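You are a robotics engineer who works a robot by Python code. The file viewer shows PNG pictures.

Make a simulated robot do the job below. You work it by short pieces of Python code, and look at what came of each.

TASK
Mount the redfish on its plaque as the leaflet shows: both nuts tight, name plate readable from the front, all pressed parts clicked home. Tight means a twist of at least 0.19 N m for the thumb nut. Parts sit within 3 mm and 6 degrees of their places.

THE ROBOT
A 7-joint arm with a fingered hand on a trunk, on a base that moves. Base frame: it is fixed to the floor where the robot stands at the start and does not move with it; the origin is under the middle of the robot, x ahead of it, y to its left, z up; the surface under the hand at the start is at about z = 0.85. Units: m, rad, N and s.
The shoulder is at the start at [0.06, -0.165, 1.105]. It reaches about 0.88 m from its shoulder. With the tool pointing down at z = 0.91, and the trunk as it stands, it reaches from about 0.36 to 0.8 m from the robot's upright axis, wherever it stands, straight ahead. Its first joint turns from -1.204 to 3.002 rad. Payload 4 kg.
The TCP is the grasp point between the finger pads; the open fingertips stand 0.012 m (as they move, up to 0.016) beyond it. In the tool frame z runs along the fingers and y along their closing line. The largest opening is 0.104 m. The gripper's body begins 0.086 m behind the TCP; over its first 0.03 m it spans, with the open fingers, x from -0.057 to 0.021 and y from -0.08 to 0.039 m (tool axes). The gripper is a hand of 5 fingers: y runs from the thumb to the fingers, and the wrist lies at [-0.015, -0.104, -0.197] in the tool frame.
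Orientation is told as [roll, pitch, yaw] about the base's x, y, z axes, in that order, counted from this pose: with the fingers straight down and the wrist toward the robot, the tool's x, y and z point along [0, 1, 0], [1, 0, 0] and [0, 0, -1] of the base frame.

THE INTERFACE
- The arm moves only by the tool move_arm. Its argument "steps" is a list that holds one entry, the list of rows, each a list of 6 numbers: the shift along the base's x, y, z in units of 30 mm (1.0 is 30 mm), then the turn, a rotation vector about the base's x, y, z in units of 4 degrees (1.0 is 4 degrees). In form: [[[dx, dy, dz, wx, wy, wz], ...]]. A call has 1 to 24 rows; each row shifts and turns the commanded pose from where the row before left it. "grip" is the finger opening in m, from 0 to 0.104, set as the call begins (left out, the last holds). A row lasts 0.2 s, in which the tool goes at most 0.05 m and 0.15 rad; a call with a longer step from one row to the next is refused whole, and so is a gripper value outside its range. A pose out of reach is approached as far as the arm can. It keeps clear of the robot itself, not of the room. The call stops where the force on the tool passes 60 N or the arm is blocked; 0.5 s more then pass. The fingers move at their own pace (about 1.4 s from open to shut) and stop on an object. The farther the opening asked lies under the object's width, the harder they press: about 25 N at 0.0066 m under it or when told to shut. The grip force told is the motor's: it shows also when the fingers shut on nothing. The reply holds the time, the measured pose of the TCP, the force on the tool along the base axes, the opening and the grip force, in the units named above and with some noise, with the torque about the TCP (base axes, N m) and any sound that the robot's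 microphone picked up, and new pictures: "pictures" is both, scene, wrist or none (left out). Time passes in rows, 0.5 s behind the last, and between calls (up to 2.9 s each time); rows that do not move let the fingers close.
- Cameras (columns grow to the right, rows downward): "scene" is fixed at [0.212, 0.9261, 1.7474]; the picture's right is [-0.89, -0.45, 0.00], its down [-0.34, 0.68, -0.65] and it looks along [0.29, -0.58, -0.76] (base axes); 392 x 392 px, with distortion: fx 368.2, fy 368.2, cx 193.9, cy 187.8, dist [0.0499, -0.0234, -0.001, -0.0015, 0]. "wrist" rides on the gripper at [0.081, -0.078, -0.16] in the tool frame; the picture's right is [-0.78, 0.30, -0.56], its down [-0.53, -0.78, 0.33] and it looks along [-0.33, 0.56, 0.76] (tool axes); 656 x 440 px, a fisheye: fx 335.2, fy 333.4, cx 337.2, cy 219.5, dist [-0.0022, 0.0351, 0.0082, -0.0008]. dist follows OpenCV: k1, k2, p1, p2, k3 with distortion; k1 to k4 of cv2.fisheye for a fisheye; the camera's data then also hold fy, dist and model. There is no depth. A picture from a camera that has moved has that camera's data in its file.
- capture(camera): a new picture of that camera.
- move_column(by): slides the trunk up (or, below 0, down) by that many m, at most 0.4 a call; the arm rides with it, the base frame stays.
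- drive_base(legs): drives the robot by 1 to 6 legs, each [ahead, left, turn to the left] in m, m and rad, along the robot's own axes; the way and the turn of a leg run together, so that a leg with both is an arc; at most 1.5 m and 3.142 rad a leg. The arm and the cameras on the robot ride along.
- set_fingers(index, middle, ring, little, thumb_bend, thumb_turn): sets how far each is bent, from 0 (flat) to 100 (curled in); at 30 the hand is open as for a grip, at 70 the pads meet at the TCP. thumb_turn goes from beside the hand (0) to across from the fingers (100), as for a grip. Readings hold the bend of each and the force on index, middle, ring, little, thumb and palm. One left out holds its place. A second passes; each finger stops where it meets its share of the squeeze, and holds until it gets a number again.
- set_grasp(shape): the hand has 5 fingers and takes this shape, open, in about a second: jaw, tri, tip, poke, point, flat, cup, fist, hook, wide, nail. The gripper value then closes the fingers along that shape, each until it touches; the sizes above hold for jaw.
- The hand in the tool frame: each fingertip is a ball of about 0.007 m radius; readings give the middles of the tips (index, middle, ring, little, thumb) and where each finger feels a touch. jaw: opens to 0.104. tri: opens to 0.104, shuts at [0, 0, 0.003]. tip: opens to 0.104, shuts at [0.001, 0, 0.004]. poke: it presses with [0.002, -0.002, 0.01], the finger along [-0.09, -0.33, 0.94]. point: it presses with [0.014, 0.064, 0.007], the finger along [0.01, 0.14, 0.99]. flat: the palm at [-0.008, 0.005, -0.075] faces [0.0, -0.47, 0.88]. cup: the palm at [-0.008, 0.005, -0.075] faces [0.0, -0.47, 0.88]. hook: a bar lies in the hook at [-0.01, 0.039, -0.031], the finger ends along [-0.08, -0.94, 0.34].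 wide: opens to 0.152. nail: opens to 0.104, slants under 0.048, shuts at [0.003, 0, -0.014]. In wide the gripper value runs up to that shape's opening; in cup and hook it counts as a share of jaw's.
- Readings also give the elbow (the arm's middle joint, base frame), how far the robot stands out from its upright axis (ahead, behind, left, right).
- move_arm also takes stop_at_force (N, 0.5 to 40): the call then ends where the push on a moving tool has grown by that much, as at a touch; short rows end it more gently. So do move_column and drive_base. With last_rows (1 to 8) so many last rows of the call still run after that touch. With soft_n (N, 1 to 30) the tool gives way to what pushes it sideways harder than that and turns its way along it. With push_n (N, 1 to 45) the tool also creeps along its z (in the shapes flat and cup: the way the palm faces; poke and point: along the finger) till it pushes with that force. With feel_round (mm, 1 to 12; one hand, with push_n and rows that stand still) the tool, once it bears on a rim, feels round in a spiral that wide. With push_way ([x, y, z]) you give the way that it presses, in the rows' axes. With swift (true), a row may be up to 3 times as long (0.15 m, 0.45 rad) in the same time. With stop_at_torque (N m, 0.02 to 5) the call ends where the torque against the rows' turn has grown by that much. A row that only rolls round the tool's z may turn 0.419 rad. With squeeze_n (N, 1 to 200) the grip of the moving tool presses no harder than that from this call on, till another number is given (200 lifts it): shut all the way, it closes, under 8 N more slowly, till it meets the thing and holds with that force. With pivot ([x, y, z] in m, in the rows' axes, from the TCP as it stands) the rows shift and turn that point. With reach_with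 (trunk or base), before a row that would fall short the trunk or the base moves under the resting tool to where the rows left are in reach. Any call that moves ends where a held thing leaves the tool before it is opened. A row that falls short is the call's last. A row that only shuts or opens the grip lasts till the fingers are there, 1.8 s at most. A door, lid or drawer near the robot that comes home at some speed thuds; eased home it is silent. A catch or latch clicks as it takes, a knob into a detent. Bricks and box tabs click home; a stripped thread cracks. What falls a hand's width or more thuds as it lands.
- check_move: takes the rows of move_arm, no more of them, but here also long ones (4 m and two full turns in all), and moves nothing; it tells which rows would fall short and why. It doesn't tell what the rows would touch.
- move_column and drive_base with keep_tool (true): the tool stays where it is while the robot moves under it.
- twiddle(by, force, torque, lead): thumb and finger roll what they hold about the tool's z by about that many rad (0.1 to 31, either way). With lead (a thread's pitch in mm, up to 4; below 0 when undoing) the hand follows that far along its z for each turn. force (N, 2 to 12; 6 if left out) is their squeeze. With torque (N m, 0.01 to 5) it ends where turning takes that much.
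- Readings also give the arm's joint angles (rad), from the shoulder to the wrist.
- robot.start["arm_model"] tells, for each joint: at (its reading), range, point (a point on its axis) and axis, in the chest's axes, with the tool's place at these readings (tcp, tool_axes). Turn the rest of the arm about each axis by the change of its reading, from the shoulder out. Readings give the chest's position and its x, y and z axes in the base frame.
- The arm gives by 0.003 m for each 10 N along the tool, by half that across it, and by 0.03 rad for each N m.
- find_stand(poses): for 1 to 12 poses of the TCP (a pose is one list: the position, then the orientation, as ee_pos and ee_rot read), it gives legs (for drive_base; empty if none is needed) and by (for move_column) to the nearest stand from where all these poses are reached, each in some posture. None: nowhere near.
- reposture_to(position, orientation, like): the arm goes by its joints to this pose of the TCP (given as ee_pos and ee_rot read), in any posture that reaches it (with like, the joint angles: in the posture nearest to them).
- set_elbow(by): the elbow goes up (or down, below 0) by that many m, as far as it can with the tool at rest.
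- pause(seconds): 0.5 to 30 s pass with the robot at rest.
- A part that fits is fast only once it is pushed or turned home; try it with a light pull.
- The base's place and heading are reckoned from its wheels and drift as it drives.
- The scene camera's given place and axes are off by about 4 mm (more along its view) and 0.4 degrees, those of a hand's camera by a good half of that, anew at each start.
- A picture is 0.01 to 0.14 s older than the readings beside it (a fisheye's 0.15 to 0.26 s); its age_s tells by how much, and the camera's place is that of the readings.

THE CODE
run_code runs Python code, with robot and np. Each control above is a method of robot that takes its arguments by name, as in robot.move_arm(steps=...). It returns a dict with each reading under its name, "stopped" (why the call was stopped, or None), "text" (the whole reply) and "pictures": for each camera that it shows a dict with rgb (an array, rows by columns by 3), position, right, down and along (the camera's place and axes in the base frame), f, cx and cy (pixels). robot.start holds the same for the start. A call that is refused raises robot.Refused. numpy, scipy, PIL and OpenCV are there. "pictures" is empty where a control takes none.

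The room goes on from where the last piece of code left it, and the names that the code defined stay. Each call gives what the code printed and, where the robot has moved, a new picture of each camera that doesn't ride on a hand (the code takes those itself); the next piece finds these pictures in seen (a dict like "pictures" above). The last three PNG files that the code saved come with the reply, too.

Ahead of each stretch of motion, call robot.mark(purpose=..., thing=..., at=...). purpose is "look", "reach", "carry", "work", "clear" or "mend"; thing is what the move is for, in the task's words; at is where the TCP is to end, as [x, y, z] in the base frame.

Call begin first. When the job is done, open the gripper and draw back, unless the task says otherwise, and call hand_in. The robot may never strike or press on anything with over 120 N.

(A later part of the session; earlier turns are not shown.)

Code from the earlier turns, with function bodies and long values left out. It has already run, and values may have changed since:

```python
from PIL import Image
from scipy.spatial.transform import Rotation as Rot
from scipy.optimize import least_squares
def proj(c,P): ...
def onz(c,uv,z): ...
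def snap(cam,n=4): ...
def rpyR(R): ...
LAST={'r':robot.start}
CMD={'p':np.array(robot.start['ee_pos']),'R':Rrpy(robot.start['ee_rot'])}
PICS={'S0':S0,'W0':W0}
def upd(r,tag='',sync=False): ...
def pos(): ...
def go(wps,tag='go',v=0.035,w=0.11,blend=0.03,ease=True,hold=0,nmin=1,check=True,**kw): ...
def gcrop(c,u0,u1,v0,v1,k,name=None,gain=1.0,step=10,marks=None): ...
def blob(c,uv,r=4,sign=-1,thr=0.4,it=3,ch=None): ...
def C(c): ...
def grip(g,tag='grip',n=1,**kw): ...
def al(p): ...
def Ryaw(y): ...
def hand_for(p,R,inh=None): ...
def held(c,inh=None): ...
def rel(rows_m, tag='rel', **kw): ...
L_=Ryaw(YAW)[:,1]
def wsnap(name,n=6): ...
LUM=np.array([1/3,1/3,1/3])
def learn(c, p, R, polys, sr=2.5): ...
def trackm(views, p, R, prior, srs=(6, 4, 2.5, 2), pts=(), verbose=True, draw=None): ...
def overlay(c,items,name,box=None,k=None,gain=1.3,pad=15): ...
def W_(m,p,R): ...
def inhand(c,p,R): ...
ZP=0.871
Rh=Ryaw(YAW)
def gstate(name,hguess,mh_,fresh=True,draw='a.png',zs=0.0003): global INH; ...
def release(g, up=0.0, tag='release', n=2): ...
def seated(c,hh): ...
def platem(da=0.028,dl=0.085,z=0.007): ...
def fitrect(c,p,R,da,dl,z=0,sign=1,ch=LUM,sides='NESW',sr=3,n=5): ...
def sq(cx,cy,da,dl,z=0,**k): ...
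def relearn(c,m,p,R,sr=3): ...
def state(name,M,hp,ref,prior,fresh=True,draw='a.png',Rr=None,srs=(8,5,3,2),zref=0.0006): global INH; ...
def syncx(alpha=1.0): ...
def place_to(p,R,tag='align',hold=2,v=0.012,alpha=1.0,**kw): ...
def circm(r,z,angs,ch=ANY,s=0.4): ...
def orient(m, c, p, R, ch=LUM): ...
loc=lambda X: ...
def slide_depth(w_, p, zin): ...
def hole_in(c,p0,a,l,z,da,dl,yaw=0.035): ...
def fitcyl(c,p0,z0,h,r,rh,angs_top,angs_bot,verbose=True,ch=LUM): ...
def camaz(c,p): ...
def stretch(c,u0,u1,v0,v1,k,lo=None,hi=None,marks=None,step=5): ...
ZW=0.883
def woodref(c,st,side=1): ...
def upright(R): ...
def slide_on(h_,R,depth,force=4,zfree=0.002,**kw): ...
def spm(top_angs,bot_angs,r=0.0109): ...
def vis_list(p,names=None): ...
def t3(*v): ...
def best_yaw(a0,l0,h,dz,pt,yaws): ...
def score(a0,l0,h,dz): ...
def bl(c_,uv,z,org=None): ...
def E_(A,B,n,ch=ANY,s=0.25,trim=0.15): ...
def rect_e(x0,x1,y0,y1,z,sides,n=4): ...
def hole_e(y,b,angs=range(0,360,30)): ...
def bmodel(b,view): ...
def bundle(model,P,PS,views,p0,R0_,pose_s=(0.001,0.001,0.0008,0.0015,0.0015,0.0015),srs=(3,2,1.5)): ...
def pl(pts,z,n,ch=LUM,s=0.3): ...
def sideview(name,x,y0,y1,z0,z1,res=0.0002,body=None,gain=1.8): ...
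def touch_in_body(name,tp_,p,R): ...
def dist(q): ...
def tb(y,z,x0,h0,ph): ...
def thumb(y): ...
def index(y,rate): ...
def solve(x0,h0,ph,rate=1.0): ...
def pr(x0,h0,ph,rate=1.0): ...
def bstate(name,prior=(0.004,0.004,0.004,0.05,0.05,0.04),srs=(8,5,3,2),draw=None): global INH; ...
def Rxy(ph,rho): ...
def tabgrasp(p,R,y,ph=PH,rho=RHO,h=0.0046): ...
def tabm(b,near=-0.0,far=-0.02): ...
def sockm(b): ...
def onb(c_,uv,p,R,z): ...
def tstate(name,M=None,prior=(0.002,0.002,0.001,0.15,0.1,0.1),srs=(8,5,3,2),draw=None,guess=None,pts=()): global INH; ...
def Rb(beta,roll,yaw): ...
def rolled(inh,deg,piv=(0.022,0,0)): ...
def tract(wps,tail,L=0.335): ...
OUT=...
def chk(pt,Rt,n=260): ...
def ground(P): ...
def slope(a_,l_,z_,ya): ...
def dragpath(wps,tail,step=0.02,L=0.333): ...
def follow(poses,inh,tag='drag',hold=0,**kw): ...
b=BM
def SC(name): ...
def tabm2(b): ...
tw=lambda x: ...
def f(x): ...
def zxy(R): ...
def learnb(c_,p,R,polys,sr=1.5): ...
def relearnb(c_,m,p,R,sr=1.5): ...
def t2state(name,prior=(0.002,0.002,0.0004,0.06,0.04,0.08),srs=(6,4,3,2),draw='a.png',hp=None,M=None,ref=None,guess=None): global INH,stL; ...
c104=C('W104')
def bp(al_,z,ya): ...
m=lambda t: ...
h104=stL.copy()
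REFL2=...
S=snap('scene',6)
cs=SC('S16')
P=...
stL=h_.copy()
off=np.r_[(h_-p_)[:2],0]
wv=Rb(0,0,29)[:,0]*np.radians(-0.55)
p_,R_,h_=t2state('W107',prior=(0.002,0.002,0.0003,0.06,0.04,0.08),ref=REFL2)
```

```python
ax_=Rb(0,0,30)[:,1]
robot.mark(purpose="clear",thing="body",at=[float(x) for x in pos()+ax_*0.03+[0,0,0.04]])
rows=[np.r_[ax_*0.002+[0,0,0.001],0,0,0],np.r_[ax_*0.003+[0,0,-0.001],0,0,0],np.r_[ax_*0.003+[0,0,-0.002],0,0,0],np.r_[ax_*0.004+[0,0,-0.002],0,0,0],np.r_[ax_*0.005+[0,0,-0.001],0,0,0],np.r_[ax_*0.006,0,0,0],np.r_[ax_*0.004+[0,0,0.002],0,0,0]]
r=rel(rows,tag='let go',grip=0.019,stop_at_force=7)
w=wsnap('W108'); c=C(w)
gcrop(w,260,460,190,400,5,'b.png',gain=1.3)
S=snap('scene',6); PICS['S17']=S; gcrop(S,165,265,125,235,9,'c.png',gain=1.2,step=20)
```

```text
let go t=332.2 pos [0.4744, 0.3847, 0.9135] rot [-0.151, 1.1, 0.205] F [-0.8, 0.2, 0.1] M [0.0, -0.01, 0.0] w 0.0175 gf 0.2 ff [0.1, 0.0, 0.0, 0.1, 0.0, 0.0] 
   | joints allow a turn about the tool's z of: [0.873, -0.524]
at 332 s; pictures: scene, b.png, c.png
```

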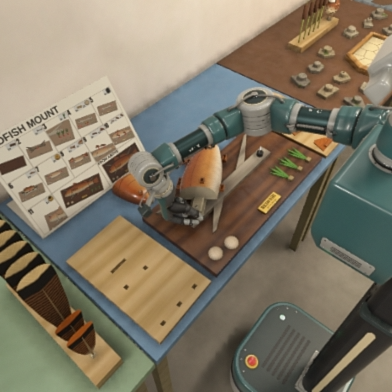

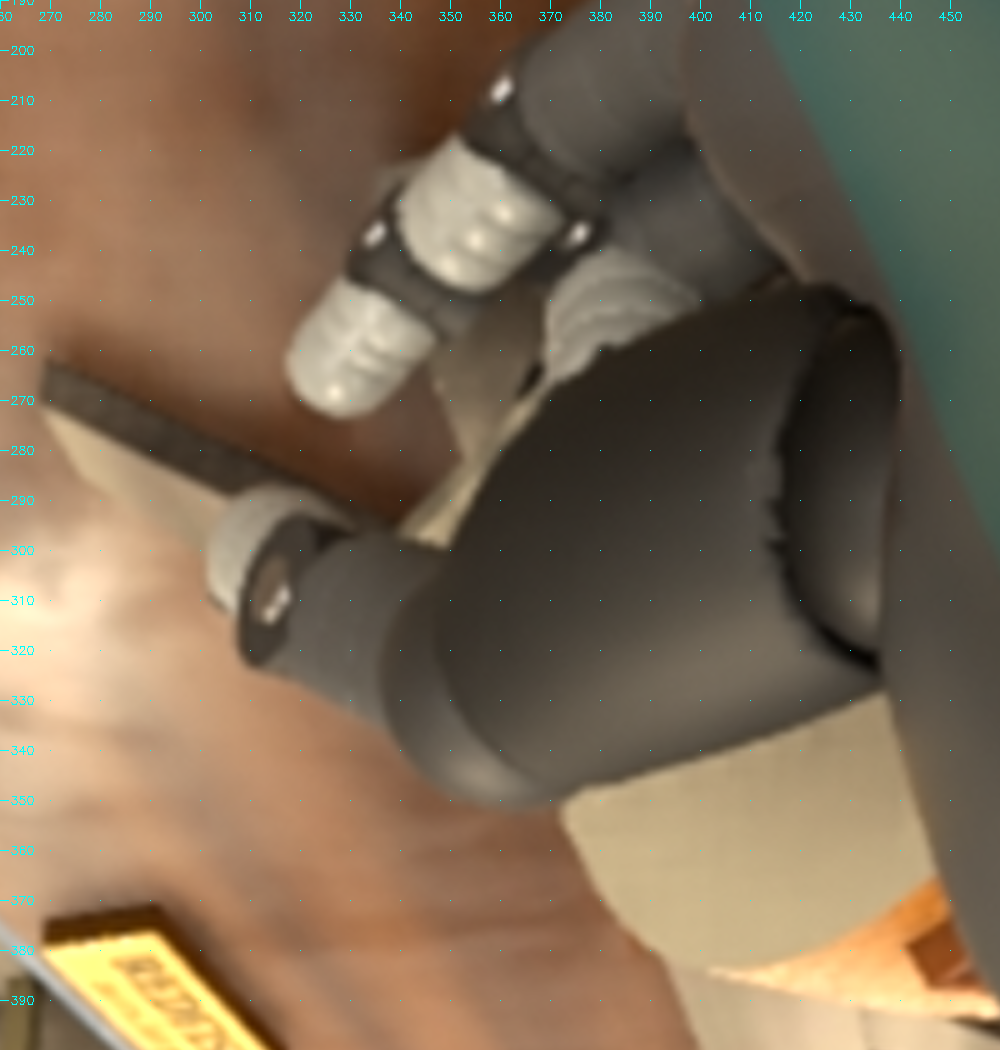

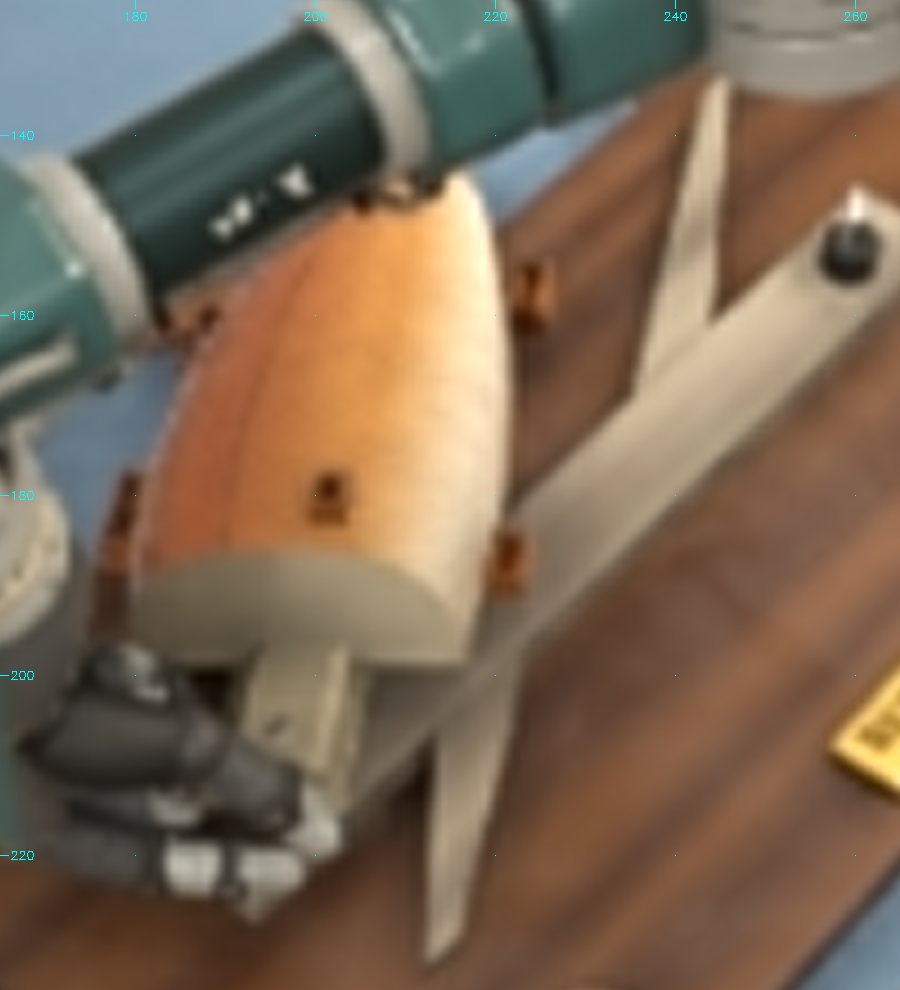

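```python
cs=SC('S17')
spts=[(cs,np.array(X),uv,0.7) for X,uv in [((-0.0635,-0.086,b['zs']),(221.7,186)),((-0.0555,-0.237,b['zs']),(224.3,156.3)),((-0.0127,-0.066,b['zp']),(201.6,179.5)),((-0.054,-0.0405,0),(216.7,198.7)),((0.070,-0.113,b['zs']),(179,181)),((0.0555,-0.0405,0),(179.8,197.5))]]
def fs(x):
    p=np.r_[stL[:2],x[0]]; R=Rb(x[1],x[2],x[3]); return np.r_[np.concatenate([(proj(c_,p+R@X)-np.array(uv)-x[4:6])/s for c_,X,uv,s in spts]),(x[4:6]-[-0.5,1.0])/0.5]
s_=least_squares(fs,[0.905,7,5,30,0,0],x_scale=[1e-3,1,1,1,1,1]); print(s_.x.round(4),s_.fun.round(1))
pF=np.r_[stL[:2],s_.x[0]]; RF=Rb(*s_.x[1:4])
for nm,X in OUT.items(): print(nm,al(pF+RF@np.array(X)))
def rtab(p,R,ph=0,rho=0,dyaw=0,y=-0.333,h=0.0012):
    Rt=R@Ryaw(np.radians(dyaw))@Rxy(ph,rho); return p+R@np.array([0,y,h])-Rt@np.array([0.0003,0.0,0.003]),Rt
for rho in (0,-12,12):
  for dy in (0,-8):
    pt,Rt=rtab(pF,RF,0,rho,dy); print(rho,dy,al(pt),np.degrees(rpyR(Rt)).round(1),chk(pt,Rt,150))
pt,Rt=rtab(np.r_[stL[:2],0.8965],Rb(-5,0,0)); print(chk(pt,Rt))
```

```text
[ 0.9104  9.1165  9.2329 31.0285 -0.3544  0.9912] [-0.6 -0.2 -0.4  0.3  0.2 -1.1 -0.   0.6  0.8 -1.2  0.5  1.7  0.3 -0. ]
near [0.4217 0.3031 0.8956]
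far [0.5208 0.3662 0.8768]
nearL [0.3682 0.3978 0.9126]
pelv [0.3844 0.3402 0.9059]
anal [0.4691 0.2139 0.8803]
nearR [0.5047 0.2073 0.872 ]
tabR [0.5491 0.1584 0.8595]
tabR2 [0.5857 0.1817 0.8525]
0 0 [0.5634 0.178  0.8617] [ 9.2  9.1 18.1] would fall short: row 1 (row 1: joint 7 at its end (1 is at the shoulder); short by 0.037 m and 0.105 rad; another posture of the arm reaches the last
0 -8 [0.5634 0.178  0.8617] [ 7.9 10.3 10.1] every row is in reach
-12 0 [0.5631 0.1786 0.8618] [-2.8  9.1 18.1] every row is in reach
-12 -8 [0.5631 0.1786 0.8617] [-4.1 10.3 10.1] every row is in reach
12 0 [0.5637 0.1775 0.8614] [21.2  9.1 18.1] would fall short: row 1 (row 1: joint 7 at its end (1 is at the shoulder); short by 0.083 m and 0.227 rad; another posture of the arm reaches the last
12 -8 [0.5636 0.1775 0.8615] [19.9 10.3 10.1] would fall short: row 1 (row 1: joint 7 at its end (1 is at the shoulder); short by 0.032 m and 0.105 rad; another posture of the arm reaches the last
every row is in reach
at 332 s; pictures: scene
```

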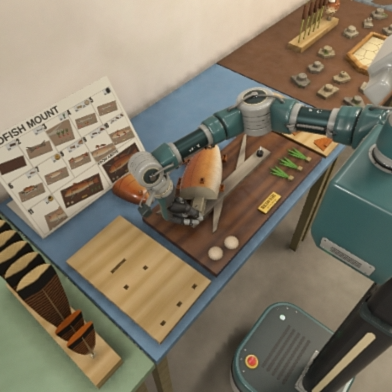

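```python
def rear(p,R,ph=4,rho=-7,dyaw=0,y=-0.2625,h=0.0065,x=0.0015):
    Rt=R@Ryaw(np.radians(dyaw))@Rxy(ph,rho); return p+R@np.array([x,y,h])-Rt@np.array([0.0003,0.0,0.0033]),Rt
pg,Rt=rear(pF,RF); print(al(pg),np.degrees(rpyR(Rt)).round(1),chk(pg,Rt))
robot.mark(purpose="reach",thing="body",at=[float(x) for x in pg])
syncx(0.7); p=CMD['p'].copy()
Rmid=Rot.from_rotvec(0.25*Rot.from_matrix(Rt@CMD['R'].T).as_rotvec()).as_matrix()@CMD['R']
go([(p+ax_*0.006+[0,0,0.035],None),(p+[0,0,0.082],Rmid),(pg-Rt[:,2]*0.105+0.03*L_,Rt),(pg-Rt[:,2]*0.085,Rt)],tag='over',v=0.035,w=0.1,blend=0.025,grip=0.06)
r=upd(robot.set_grasp(shape='tri'),'tri')
w=wsnap('W109'); c=C(w); print(r['fingertips'])
gcrop(w,0,656,0,440,1.7,'a.png',gain=1.2,step=50)
S=snap('scene',6); PICS['S18']=S; gcrop(S,165,265,125,235,9,'c.png',gain=1.2,step=20)
```

```text
[0.53   0.2387 0.8781] [ 2.4 13.1 18.8] every row is in reach
over t=336.2 pos [0.5923, 0.1012, 0.9616] rot [0.036, 0.233, 0.332] F [0.0, 0.7, -0.1] M [0.0, -0.01, 0.01] w 0.0593 gf 0.1 ff [0.1, 0.0, 0.1, 0.0, 0.1, 0.0] 
   | joints allow a turn about the tool's z of: [2.793, 0.0]
   err [ 0.4 -1.3  0.8] [-0.37  0.18  0.3 ]
tri t=337.1 pos [0.5923, 0.101, 0.9615] rot [0.038, 0.235, 0.33] F [-0.4, 0.0, -0.8] M [-0.02, 0.0, 0.01] w 0.1029 gf 0.1 ff [0.0, 0.1, 0.1, 0.0, 0.1, 0.0] 
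[[0.0081, 0.0574, 0.0031], [-0.0083, 0.0545, 0.0056], [-0.0242, -0.0071, -0.0544], [-0.0358, -0.0076, -0.0618], [-0.001, -0.0598, 0.0014]]
at 337 s; pictures: scene, a.png, c.png
```

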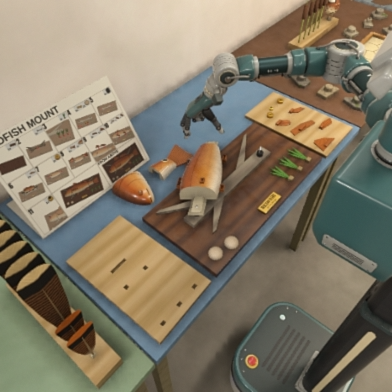

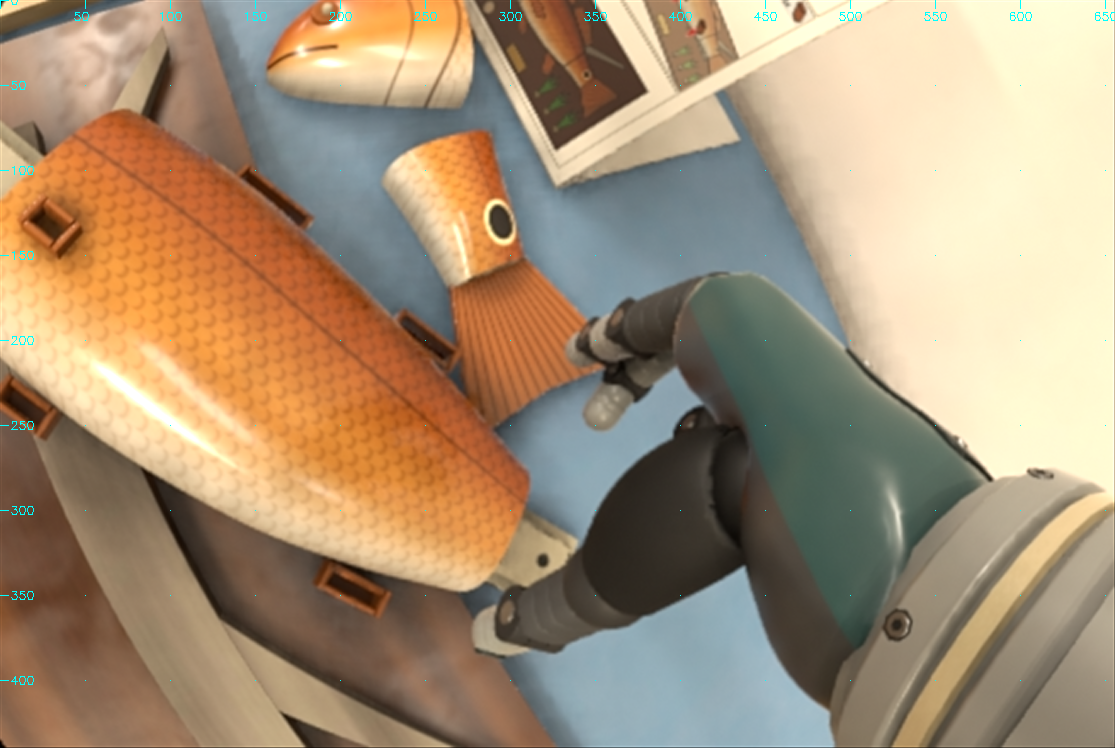

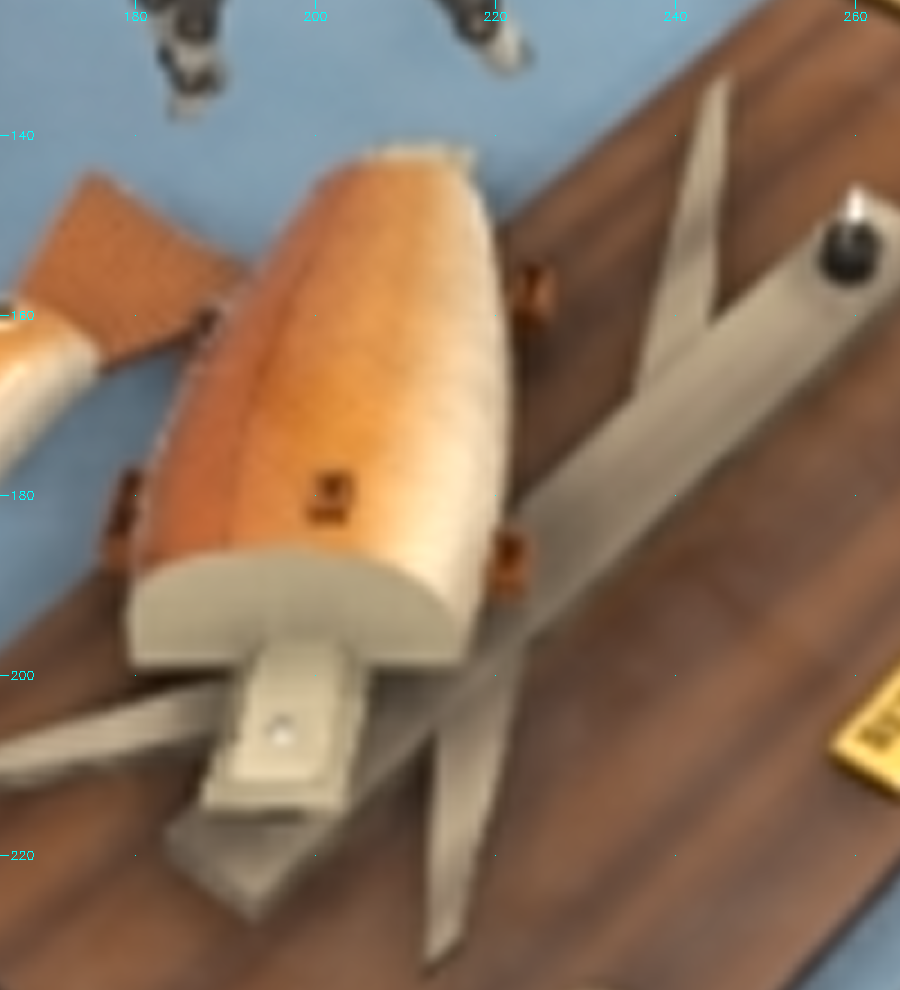

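```python
c109=C('W109')
ims=[gcrop(w,u0,u0+70,v0,v0+60,7.5,gain=1.4) for u0,v0 in [(0,105),(130,85),(215,170),(0,205),(170,315),(275,290)]]
Image.fromarray(np.vstack([np.hstack(ims[:3]),np.hstack(ims[3:])])).save('a.png')
```

```text
at 337 s; pictures: a.png
```

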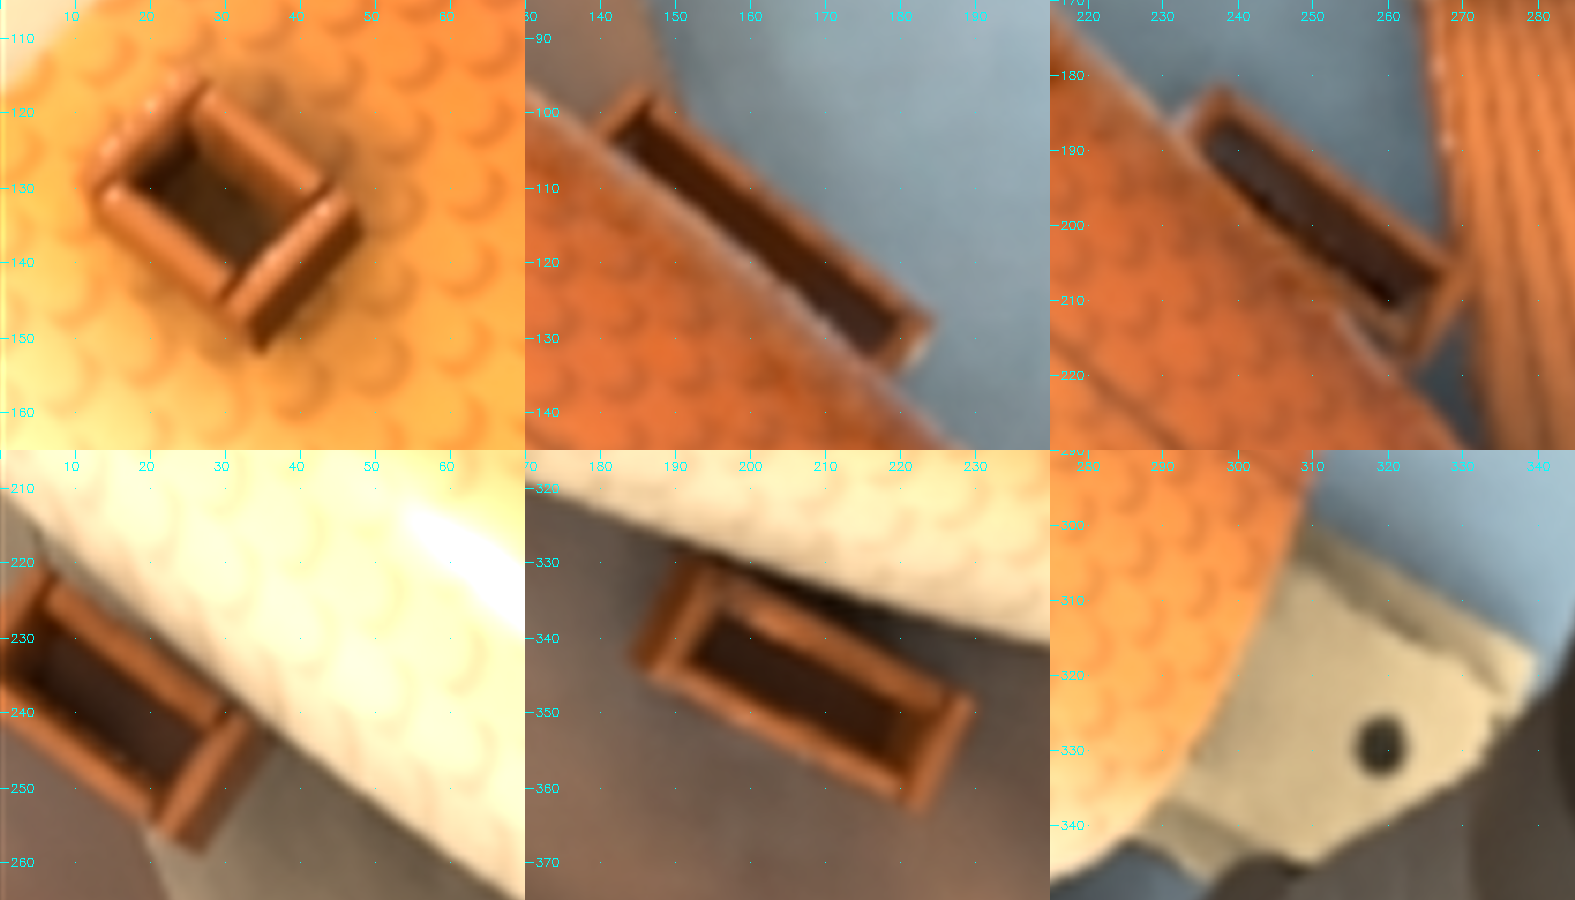

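```python
zs,zp=b['zs'],b['zp']
P109=[((0,-0.321,b['zt']),blob(w,(319,329.6),6),0.3),((0.022,-0.343,0.0024),(340,317),0.7),((-0.0618,-0.2225,zs),(186.5,345.3),0.7),((-0.0618,-0.253,zs),(222.7,363.7),0.7),((-0.049,-0.253,zs),(230,348.3),0.7),((-0.049,-0.2225,zs),(193.7,329),0.7),
 ((-0.0697,-0.0982,zs),(22.3,256.5),0.8),((-0.0574,-0.0982,zs),(33.5,240.3),0.8),((-0.0061,-0.058,zp),(25.5,114.5),1.2),((-0.0061,-0.0756,zp),(47,131.5),1.2),((-0.0193,-0.0756,zp),(32,147.5),1.2),((-0.0193,-0.058,zp),(11,130),1.2),
 ((0.0766,-0.092,zs),(145.7,96),1),((0.0766,-0.1337,zs),(184.7,128),1),((0.067,-0.1936,zs),(238,181),1),((0.067,-0.2305,zs),(270.5,206),1)]
def ptfit(c_,P,p,R,extra=None,prior=(0.01,0.01,0.01,0.2,0.2,0.2)):
    pr_=np.array(prior)
    def f(x):
        pp=p+x[:3]; RR=R@Rot.from_rotvec(x[3:]).as_matrix()
        return np.r_[np.concatenate([(proj(c_,pp+RR@np.array(X))-np.array(uv))/s for X,uv,s in P]),x/pr_,extra(pp,RR) if extra else []]
    s_=least_squares(f,np.zeros(6),x_scale=pr_); x=s_.x; print('res',s_.fun.round(1)); return p+x[:3],R@Rot.from_rotvec(x[3:]).as_matrix()
pF,RF=ptfit(c109,P109,pF,RF,lambda p,R:((p+R[:,2]*0.005-stL)[:2])/0.001); print(al(pF),zxy(RF))
for nm,X in OUT.items(): print(nm,al(pF+RF@np.array(X)))
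print('near outline',[onb(c109,u,pF,RF,0.001).round(4) for u in [(200,331),(240,341),(262,346),(276,347.5)]])
print('far outline',[onb(c109,u,pF,RF,0.008).round(4) for u in [(262,220),(290,253),(310,277)]])
print('plaque edge',[al(onz(c109,u,ZP)) for u in [(270,349),(310,410),(147,95)]], 'fin corner',al(onz(c109,(293,251),0.856)))
pg,Rt=rear(pF,RF); TP=np.array([[0.009,0.047,0.004],[-0.0085,0.043,0.005],[0,-0.046,0.002],[0.0081,0.0574,0.0031],[-0.0083,0.0545,0.0056],[0,-0.0598,0.0014]])
print(al(TP@Rt.T+pg)); print(((TP@Rt.T+pg-pF)@RF).round(4))
```

```text
res [ 0.2 -1.3  0.4  0.5 -0.5  0.5 -0.2  0.4 -0.4  0.5  0.6  1.1  0.2 -0.3 -0.1  0.   0.8 -0.4  0.7  0.1  0.   0.8 -0.8  0.2 -0.4 -0.3 -0.  -0.8 -1.8  0.1  0.7
  1.8  0.1  0.2 -0.2 -0.   0.  -0.   1.5  1.4]
[0.3929 0.4622 0.9089] [30.9  8.6  9.4]
near [0.4216 0.3049 0.8956]
far [0.5208 0.3678 0.8764]
nearL [0.3682 0.3998 0.9116]
pelv [0.3843 0.3422 0.9055]
anal [0.4688 0.2155 0.8812]
nearR [0.5045 0.2088 0.873 ]
tabR [0.5488 0.1597 0.861 ]
tabR2 [0.5855 0.183  0.8539]
near outline [array([-0.0471, -0.23  ,  0.001 ]), array([-0.0392, -0.2625,  0.001 ]), array([-0.0346, -0.2817,  0.001 ]), array([-0.0304, -0.294 ,  0.001 ])]
far outline [array([ 0.0551, -0.2301,  0.008 ]), array([ 0.0454, -0.2658,  0.008 ]), array([ 0.0374, -0.2928,  0.008 ])]
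plaque edge [array([0.5121, 0.1986, 0.871 ]), array([0.513 , 0.1297, 0.871 ]), array([0.5105, 0.4378, 0.871 ])] fin corner [0.5754 0.2596 0.856 ]
[[0.5625 0.2723 0.8644]
 [0.5684 0.2553 0.8638]
 [0.4918 0.2156 0.8874]
 [0.5717 0.2771 0.8629]
 [0.5776 0.2615 0.8606]
 [0.4807 0.2084 0.8911]]
[[ 0.0483 -0.254   0.0015]
 [ 0.0444 -0.2714  0.0029]
 [-0.0443 -0.2626  0.011 ]
 [ 0.0587 -0.2547  0.0017]
 [ 0.0558 -0.2713  0.0015]
 [-0.058  -0.2626  0.0126]]
at 337 s; pictures: none, as the robot has not moved
```

```python
pg,Rt=rear(pF,RF,ph=1.5,h=0.0078,x=0.002,y=-0.262); print(al(pg),chk(pg,Rt))
syncx(0.7)
go([(pg-Rt[:,2]*0.03,Rt)],tag='down1',v=0.02,grip=0.095)
syncx(0.6); d_=pg-CMD['p']; wv=Rot.from_matrix(Rt@CMD['R'].T).as_rotvec()
lat=d_-Rt[:,2]*(d_@Rt[:,2]); ax=d_-lat
rel([np.r_[lat/2+ax/7,wv/2]]*2+[np.r_[ax/7,0,0,0]]*5,tag='down',stop_at_force=3)
w=wsnap('W110'); c=C(w); r=LAST['r']; print(r['fingertips'])
print(touch_in_body('W110',r['fingertips'],pF,RF).round(4))
overlay(c,[np.array([q[0] for q in P109])@RF.T+pF],'a.png',box=(0,656,0,440),gain=1.2)
```

```text
[0.5301 0.2408 0.8801] every row is in reach
down1 t=338.3 pos [0.5798, 0.1041, 0.9087] rot [0.037, 0.185, 0.314] F [0.7, -0.4, 0.0] M [0.02, 0.05, 0.0] w 0.0948 gf 0.0 ff [0.1, 0.1, 0.0, 0.1, 0.1, 0.0] 
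   | joints allow a turn about the tool's z of: [3.316, 0.0]
   err [ 0.9  1.6 -0.9] [ 0.37 -0.05 -0.29]
down t=340.1 pos [0.5719, 0.1022, 0.8789] rot [0.03, 0.183, 0.319] F [0.1, -0.7, 1.7] M [0.0, -0.06, 0.02] w 0.0946 gf 0.2 ff [0.0, 0.9, 0.0, 0.1, 0.1, 0.0] 
   | touch: [-, [-0.0121, 0.0562, 0.0124], -, -, -] | joints allow a turn about the tool's z of: [3.491, 0.0]
[[0.0077, 0.0539, 0.0048], [-0.009, 0.055, 0.0036], [-0.0242, -0.0071, -0.0544], [-0.0358, -0.0076, -0.0618], [0.0005, -0.0546, 0.0029]]
[[ 0.0544 -0.254   0.0032]
 [ 0.0556 -0.2704  0.0064]
 [-0.0051 -0.2786  0.0672]
 [-0.0054 -0.2892  0.076 ]
 [-0.054  -0.2612  0.0084]]
at 340 s; pictures: scene, a.png
```

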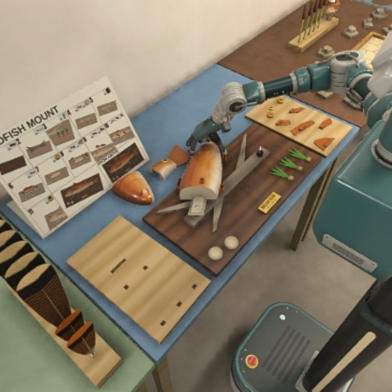

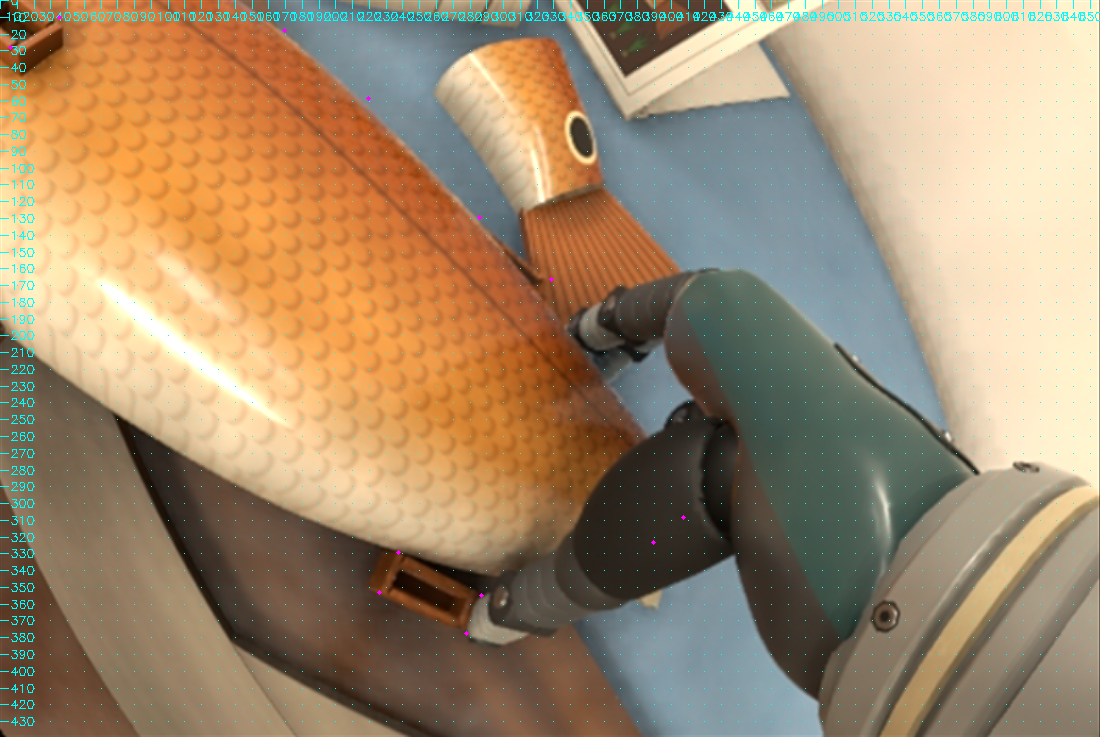

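```python
c110=C('W110')
gcrop(w,205,305,315,395,10,'b.png',gain=1.4)
grip(0.066,squeeze_n=16,n=4)
r=LAST['r']; w=wsnap('W111'); c=C(w)
tt=[t if t is not None and len(t)==3 else [np.nan]*3 for t in r.get('touch',[None]*5)]
print(touch_in_body('W111',tt,pF,RF).round(4)); print(touch_in_body('W111',r['fingertips'],pF,RF).round(4))
overlay(c,[np.array([q[0] for q in P109])@RF.T+pF],'a.png',box=(0,656,0,440),gain=1.2)
```

```text
grip t=341.6 pos [0.5728, 0.1021, 0.8795] rot [0.028, 0.185, 0.319] F [1.0, -0.4, -0.1] M [-0.02, -0.01, -0.06] w 0.0765 gf 16.4 ff [8.8, 4.8, 0.1, 0.0, 13.1, 0.0] 
   | mean force: [0.18, -0.8, 0.57] | touch: [[0.0092, 0.0419, 0.0041], [-0.0087, 0.0384, 0.0036], -, -, [0.0013, -0.041, 0.004]] | joints allow a turn about the tool's z of: [3.491, 0.0]
[[ 0.043  -0.2529  0.004 ]
 [ 0.0396 -0.2706  0.0068]
 [    nan     nan     nan]
 [    nan     nan     nan]
 [-0.0399 -0.2609  0.0071]]
[[ 0.048  -0.2537  0.0043]
 [ 0.0436 -0.2709  0.0067]
 [-0.0043 -0.279   0.0761]
 [-0.0043 -0.289   0.0824]
 [-0.0439 -0.2614  0.0075]]
at 342 s; pictures: scene, b.png, a.png
```

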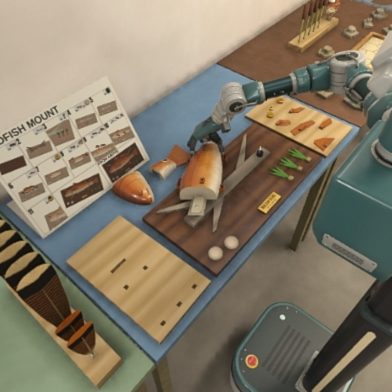

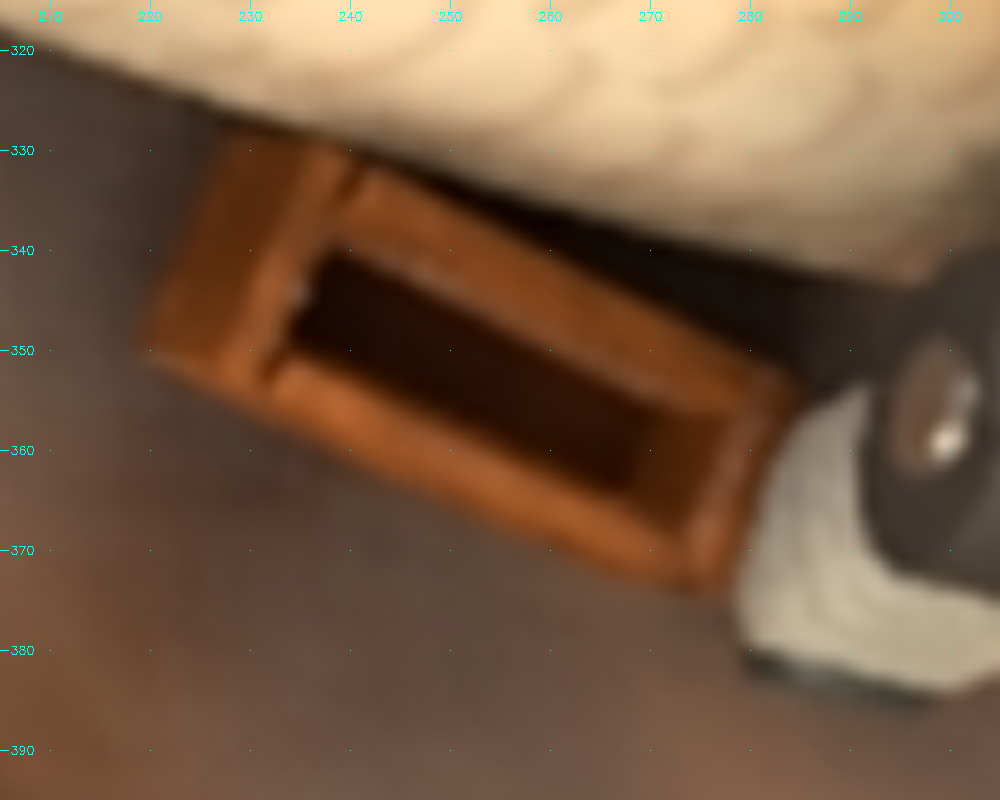

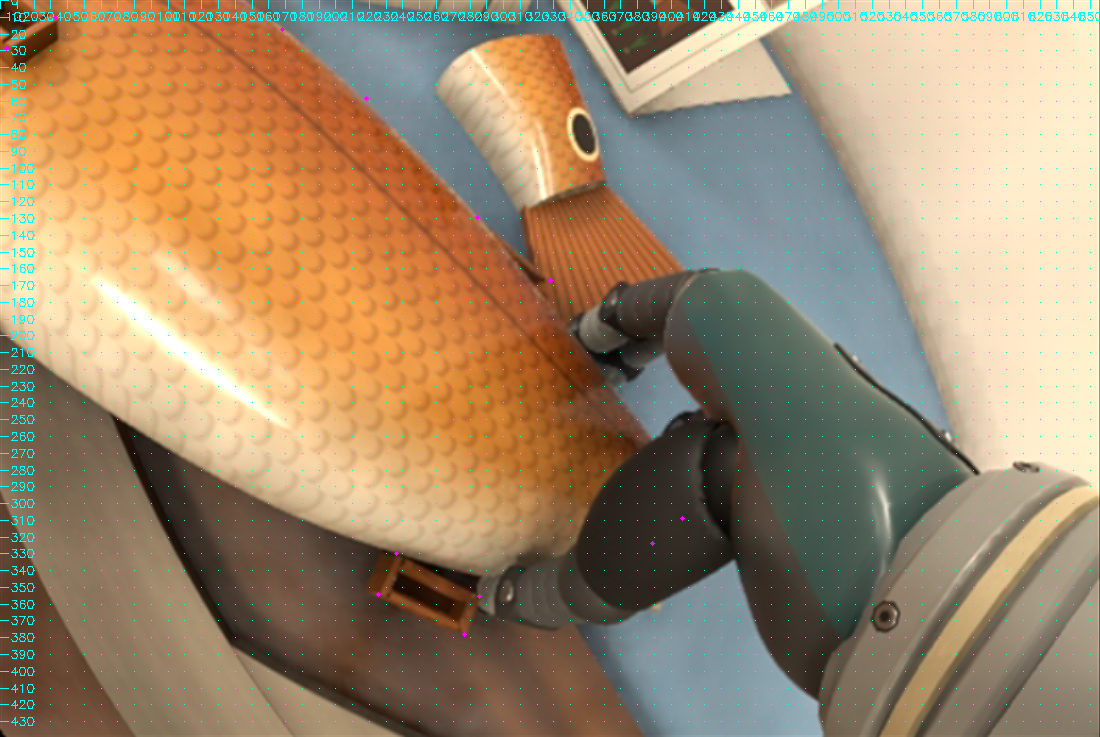

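```python
c111=C('W111')
P111=[((-0.0618,-0.2225,zs),(227,354.7),0.7),((-0.0618,-0.253,zs),(277.3,376.5),0.8),((-0.049,-0.253,zs),(285.3,354.7),0.8),((-0.049,-0.2225,zs),(236,329.3),0.8)]
p_,R_=ptfit(c111,P111,pF,RF,prior=(0.001,0.001,0.001,0.005,0.005,0.005)); print(al(p_),zxy(R_)); INH=inhand(w,p_,R_)
REARM=learnb(c111,p_,R_,[([(233.5,351.5),(273,368.5)],zs,6),([(238,339.5),(233,350)],zs,3),([(243,331.5),(280,351)],zs,5),([(279,357),(274,369)],zs,2),
   ([(15,208),(70,247)],0.001,4),([(80,254),(130,284)],0.001,4),([(140,289),(220,324)],0.001,6),([(255,335),(288,343)],0.001,3),
   ([(170,22),(240,85)],0.03,4),([(245,90),(305,153)],0.025,4),([(5,34),(33,18)],zp,3)],sr=3)
overlay(c111,[W_(REARM,p_,R_)],'b.png',box=(0,420,0,400),gain=1.2)
def pivot_pose(zL,be,ro,ya): return np.r_[stL[:2],zL],Rb(be,ro,ya)
robot.mark(purpose="carry",thing="body",at=[float(x) for x in hand_for(*pivot_pose(0.8965,0,0,0))[0]])
y0,b0,r0=zxy(R_); syncx(0.7); o0=p_-np.r_[stL[:2],p_[2]]
poses=[]
for t,u in [(0.15,0.1),(0.35,0.35),(0.6,0.7),(0.85,0.95),(1,1)]:
    q,Rq=pivot_pose(p_[2]-0.006*t,b0+(1.3-b0)*t,r0*(1-u),y0-1.0*t); poses.append((q+o0*(1-t),Rq))
follow(poses,INH,tag='level',hold=3,stop_at_force=8)
w=wsnap('W112'); c=C(w)
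p_,R_=trackm([(c,REARM)],*held(w,INH),(0.004,0.002,0.008,0.04,0.04,0.02),srs=(8,5,3,2)); print(al(p_),zxy(R_),al(p_+R_@[0,-0.321,0]))
overlay(c,[W_(REARM,p_,R_)],'a.png',box=(0,656,0,440),gain=1.2)
S=snap('scene',6); PICS['S19']=S; gcrop(S,165,265,125,235,9,'c.png',gain=1.2,step=20)
```

```text
res [-1.4 -1.5 -0.1  1.   0.9  0.1  0.9  0.5 -0.1 -0.5 -0.4  0.6  0.   0.5]
[0.3929 0.4617 0.9085] [31.1  8.8  9.4]
level t=343.6 pos [0.565, 0.0975, 0.9072] rot [-0.106, 0.026, 0.276] F [0.7, -0.9, -2.2] M [-0.02, -0.02, -0.04] w 0.0768 gf 15.8 ff [8.4, 4.6, 0.0, 0.0, 12.8, 0.1] 
   | mean force: [0.46, -0.92, -2.02] | touch: [[0.0105, 0.0419, 0.0039], [-0.006, 0.0382, 0.0037], -, -, [0.0018, -0.0404, 0.0046]] | joints allow a turn about the tool's z of: [5.934, -0.175]
  fit [ 1.6  0.5 -5.7] [-1.5 -0.5 -0.3] sd [0.2 0.4 1.5] [0.4 0.5 0.1] n 37/38 med 0.14 p90 0.40
[0.3923 0.4618 0.8956] [29.9 -0.3 -0.4] [0.5522 0.1835 0.8971]
at 344 s; pictures: scene, b.png, a.png, c.png
```

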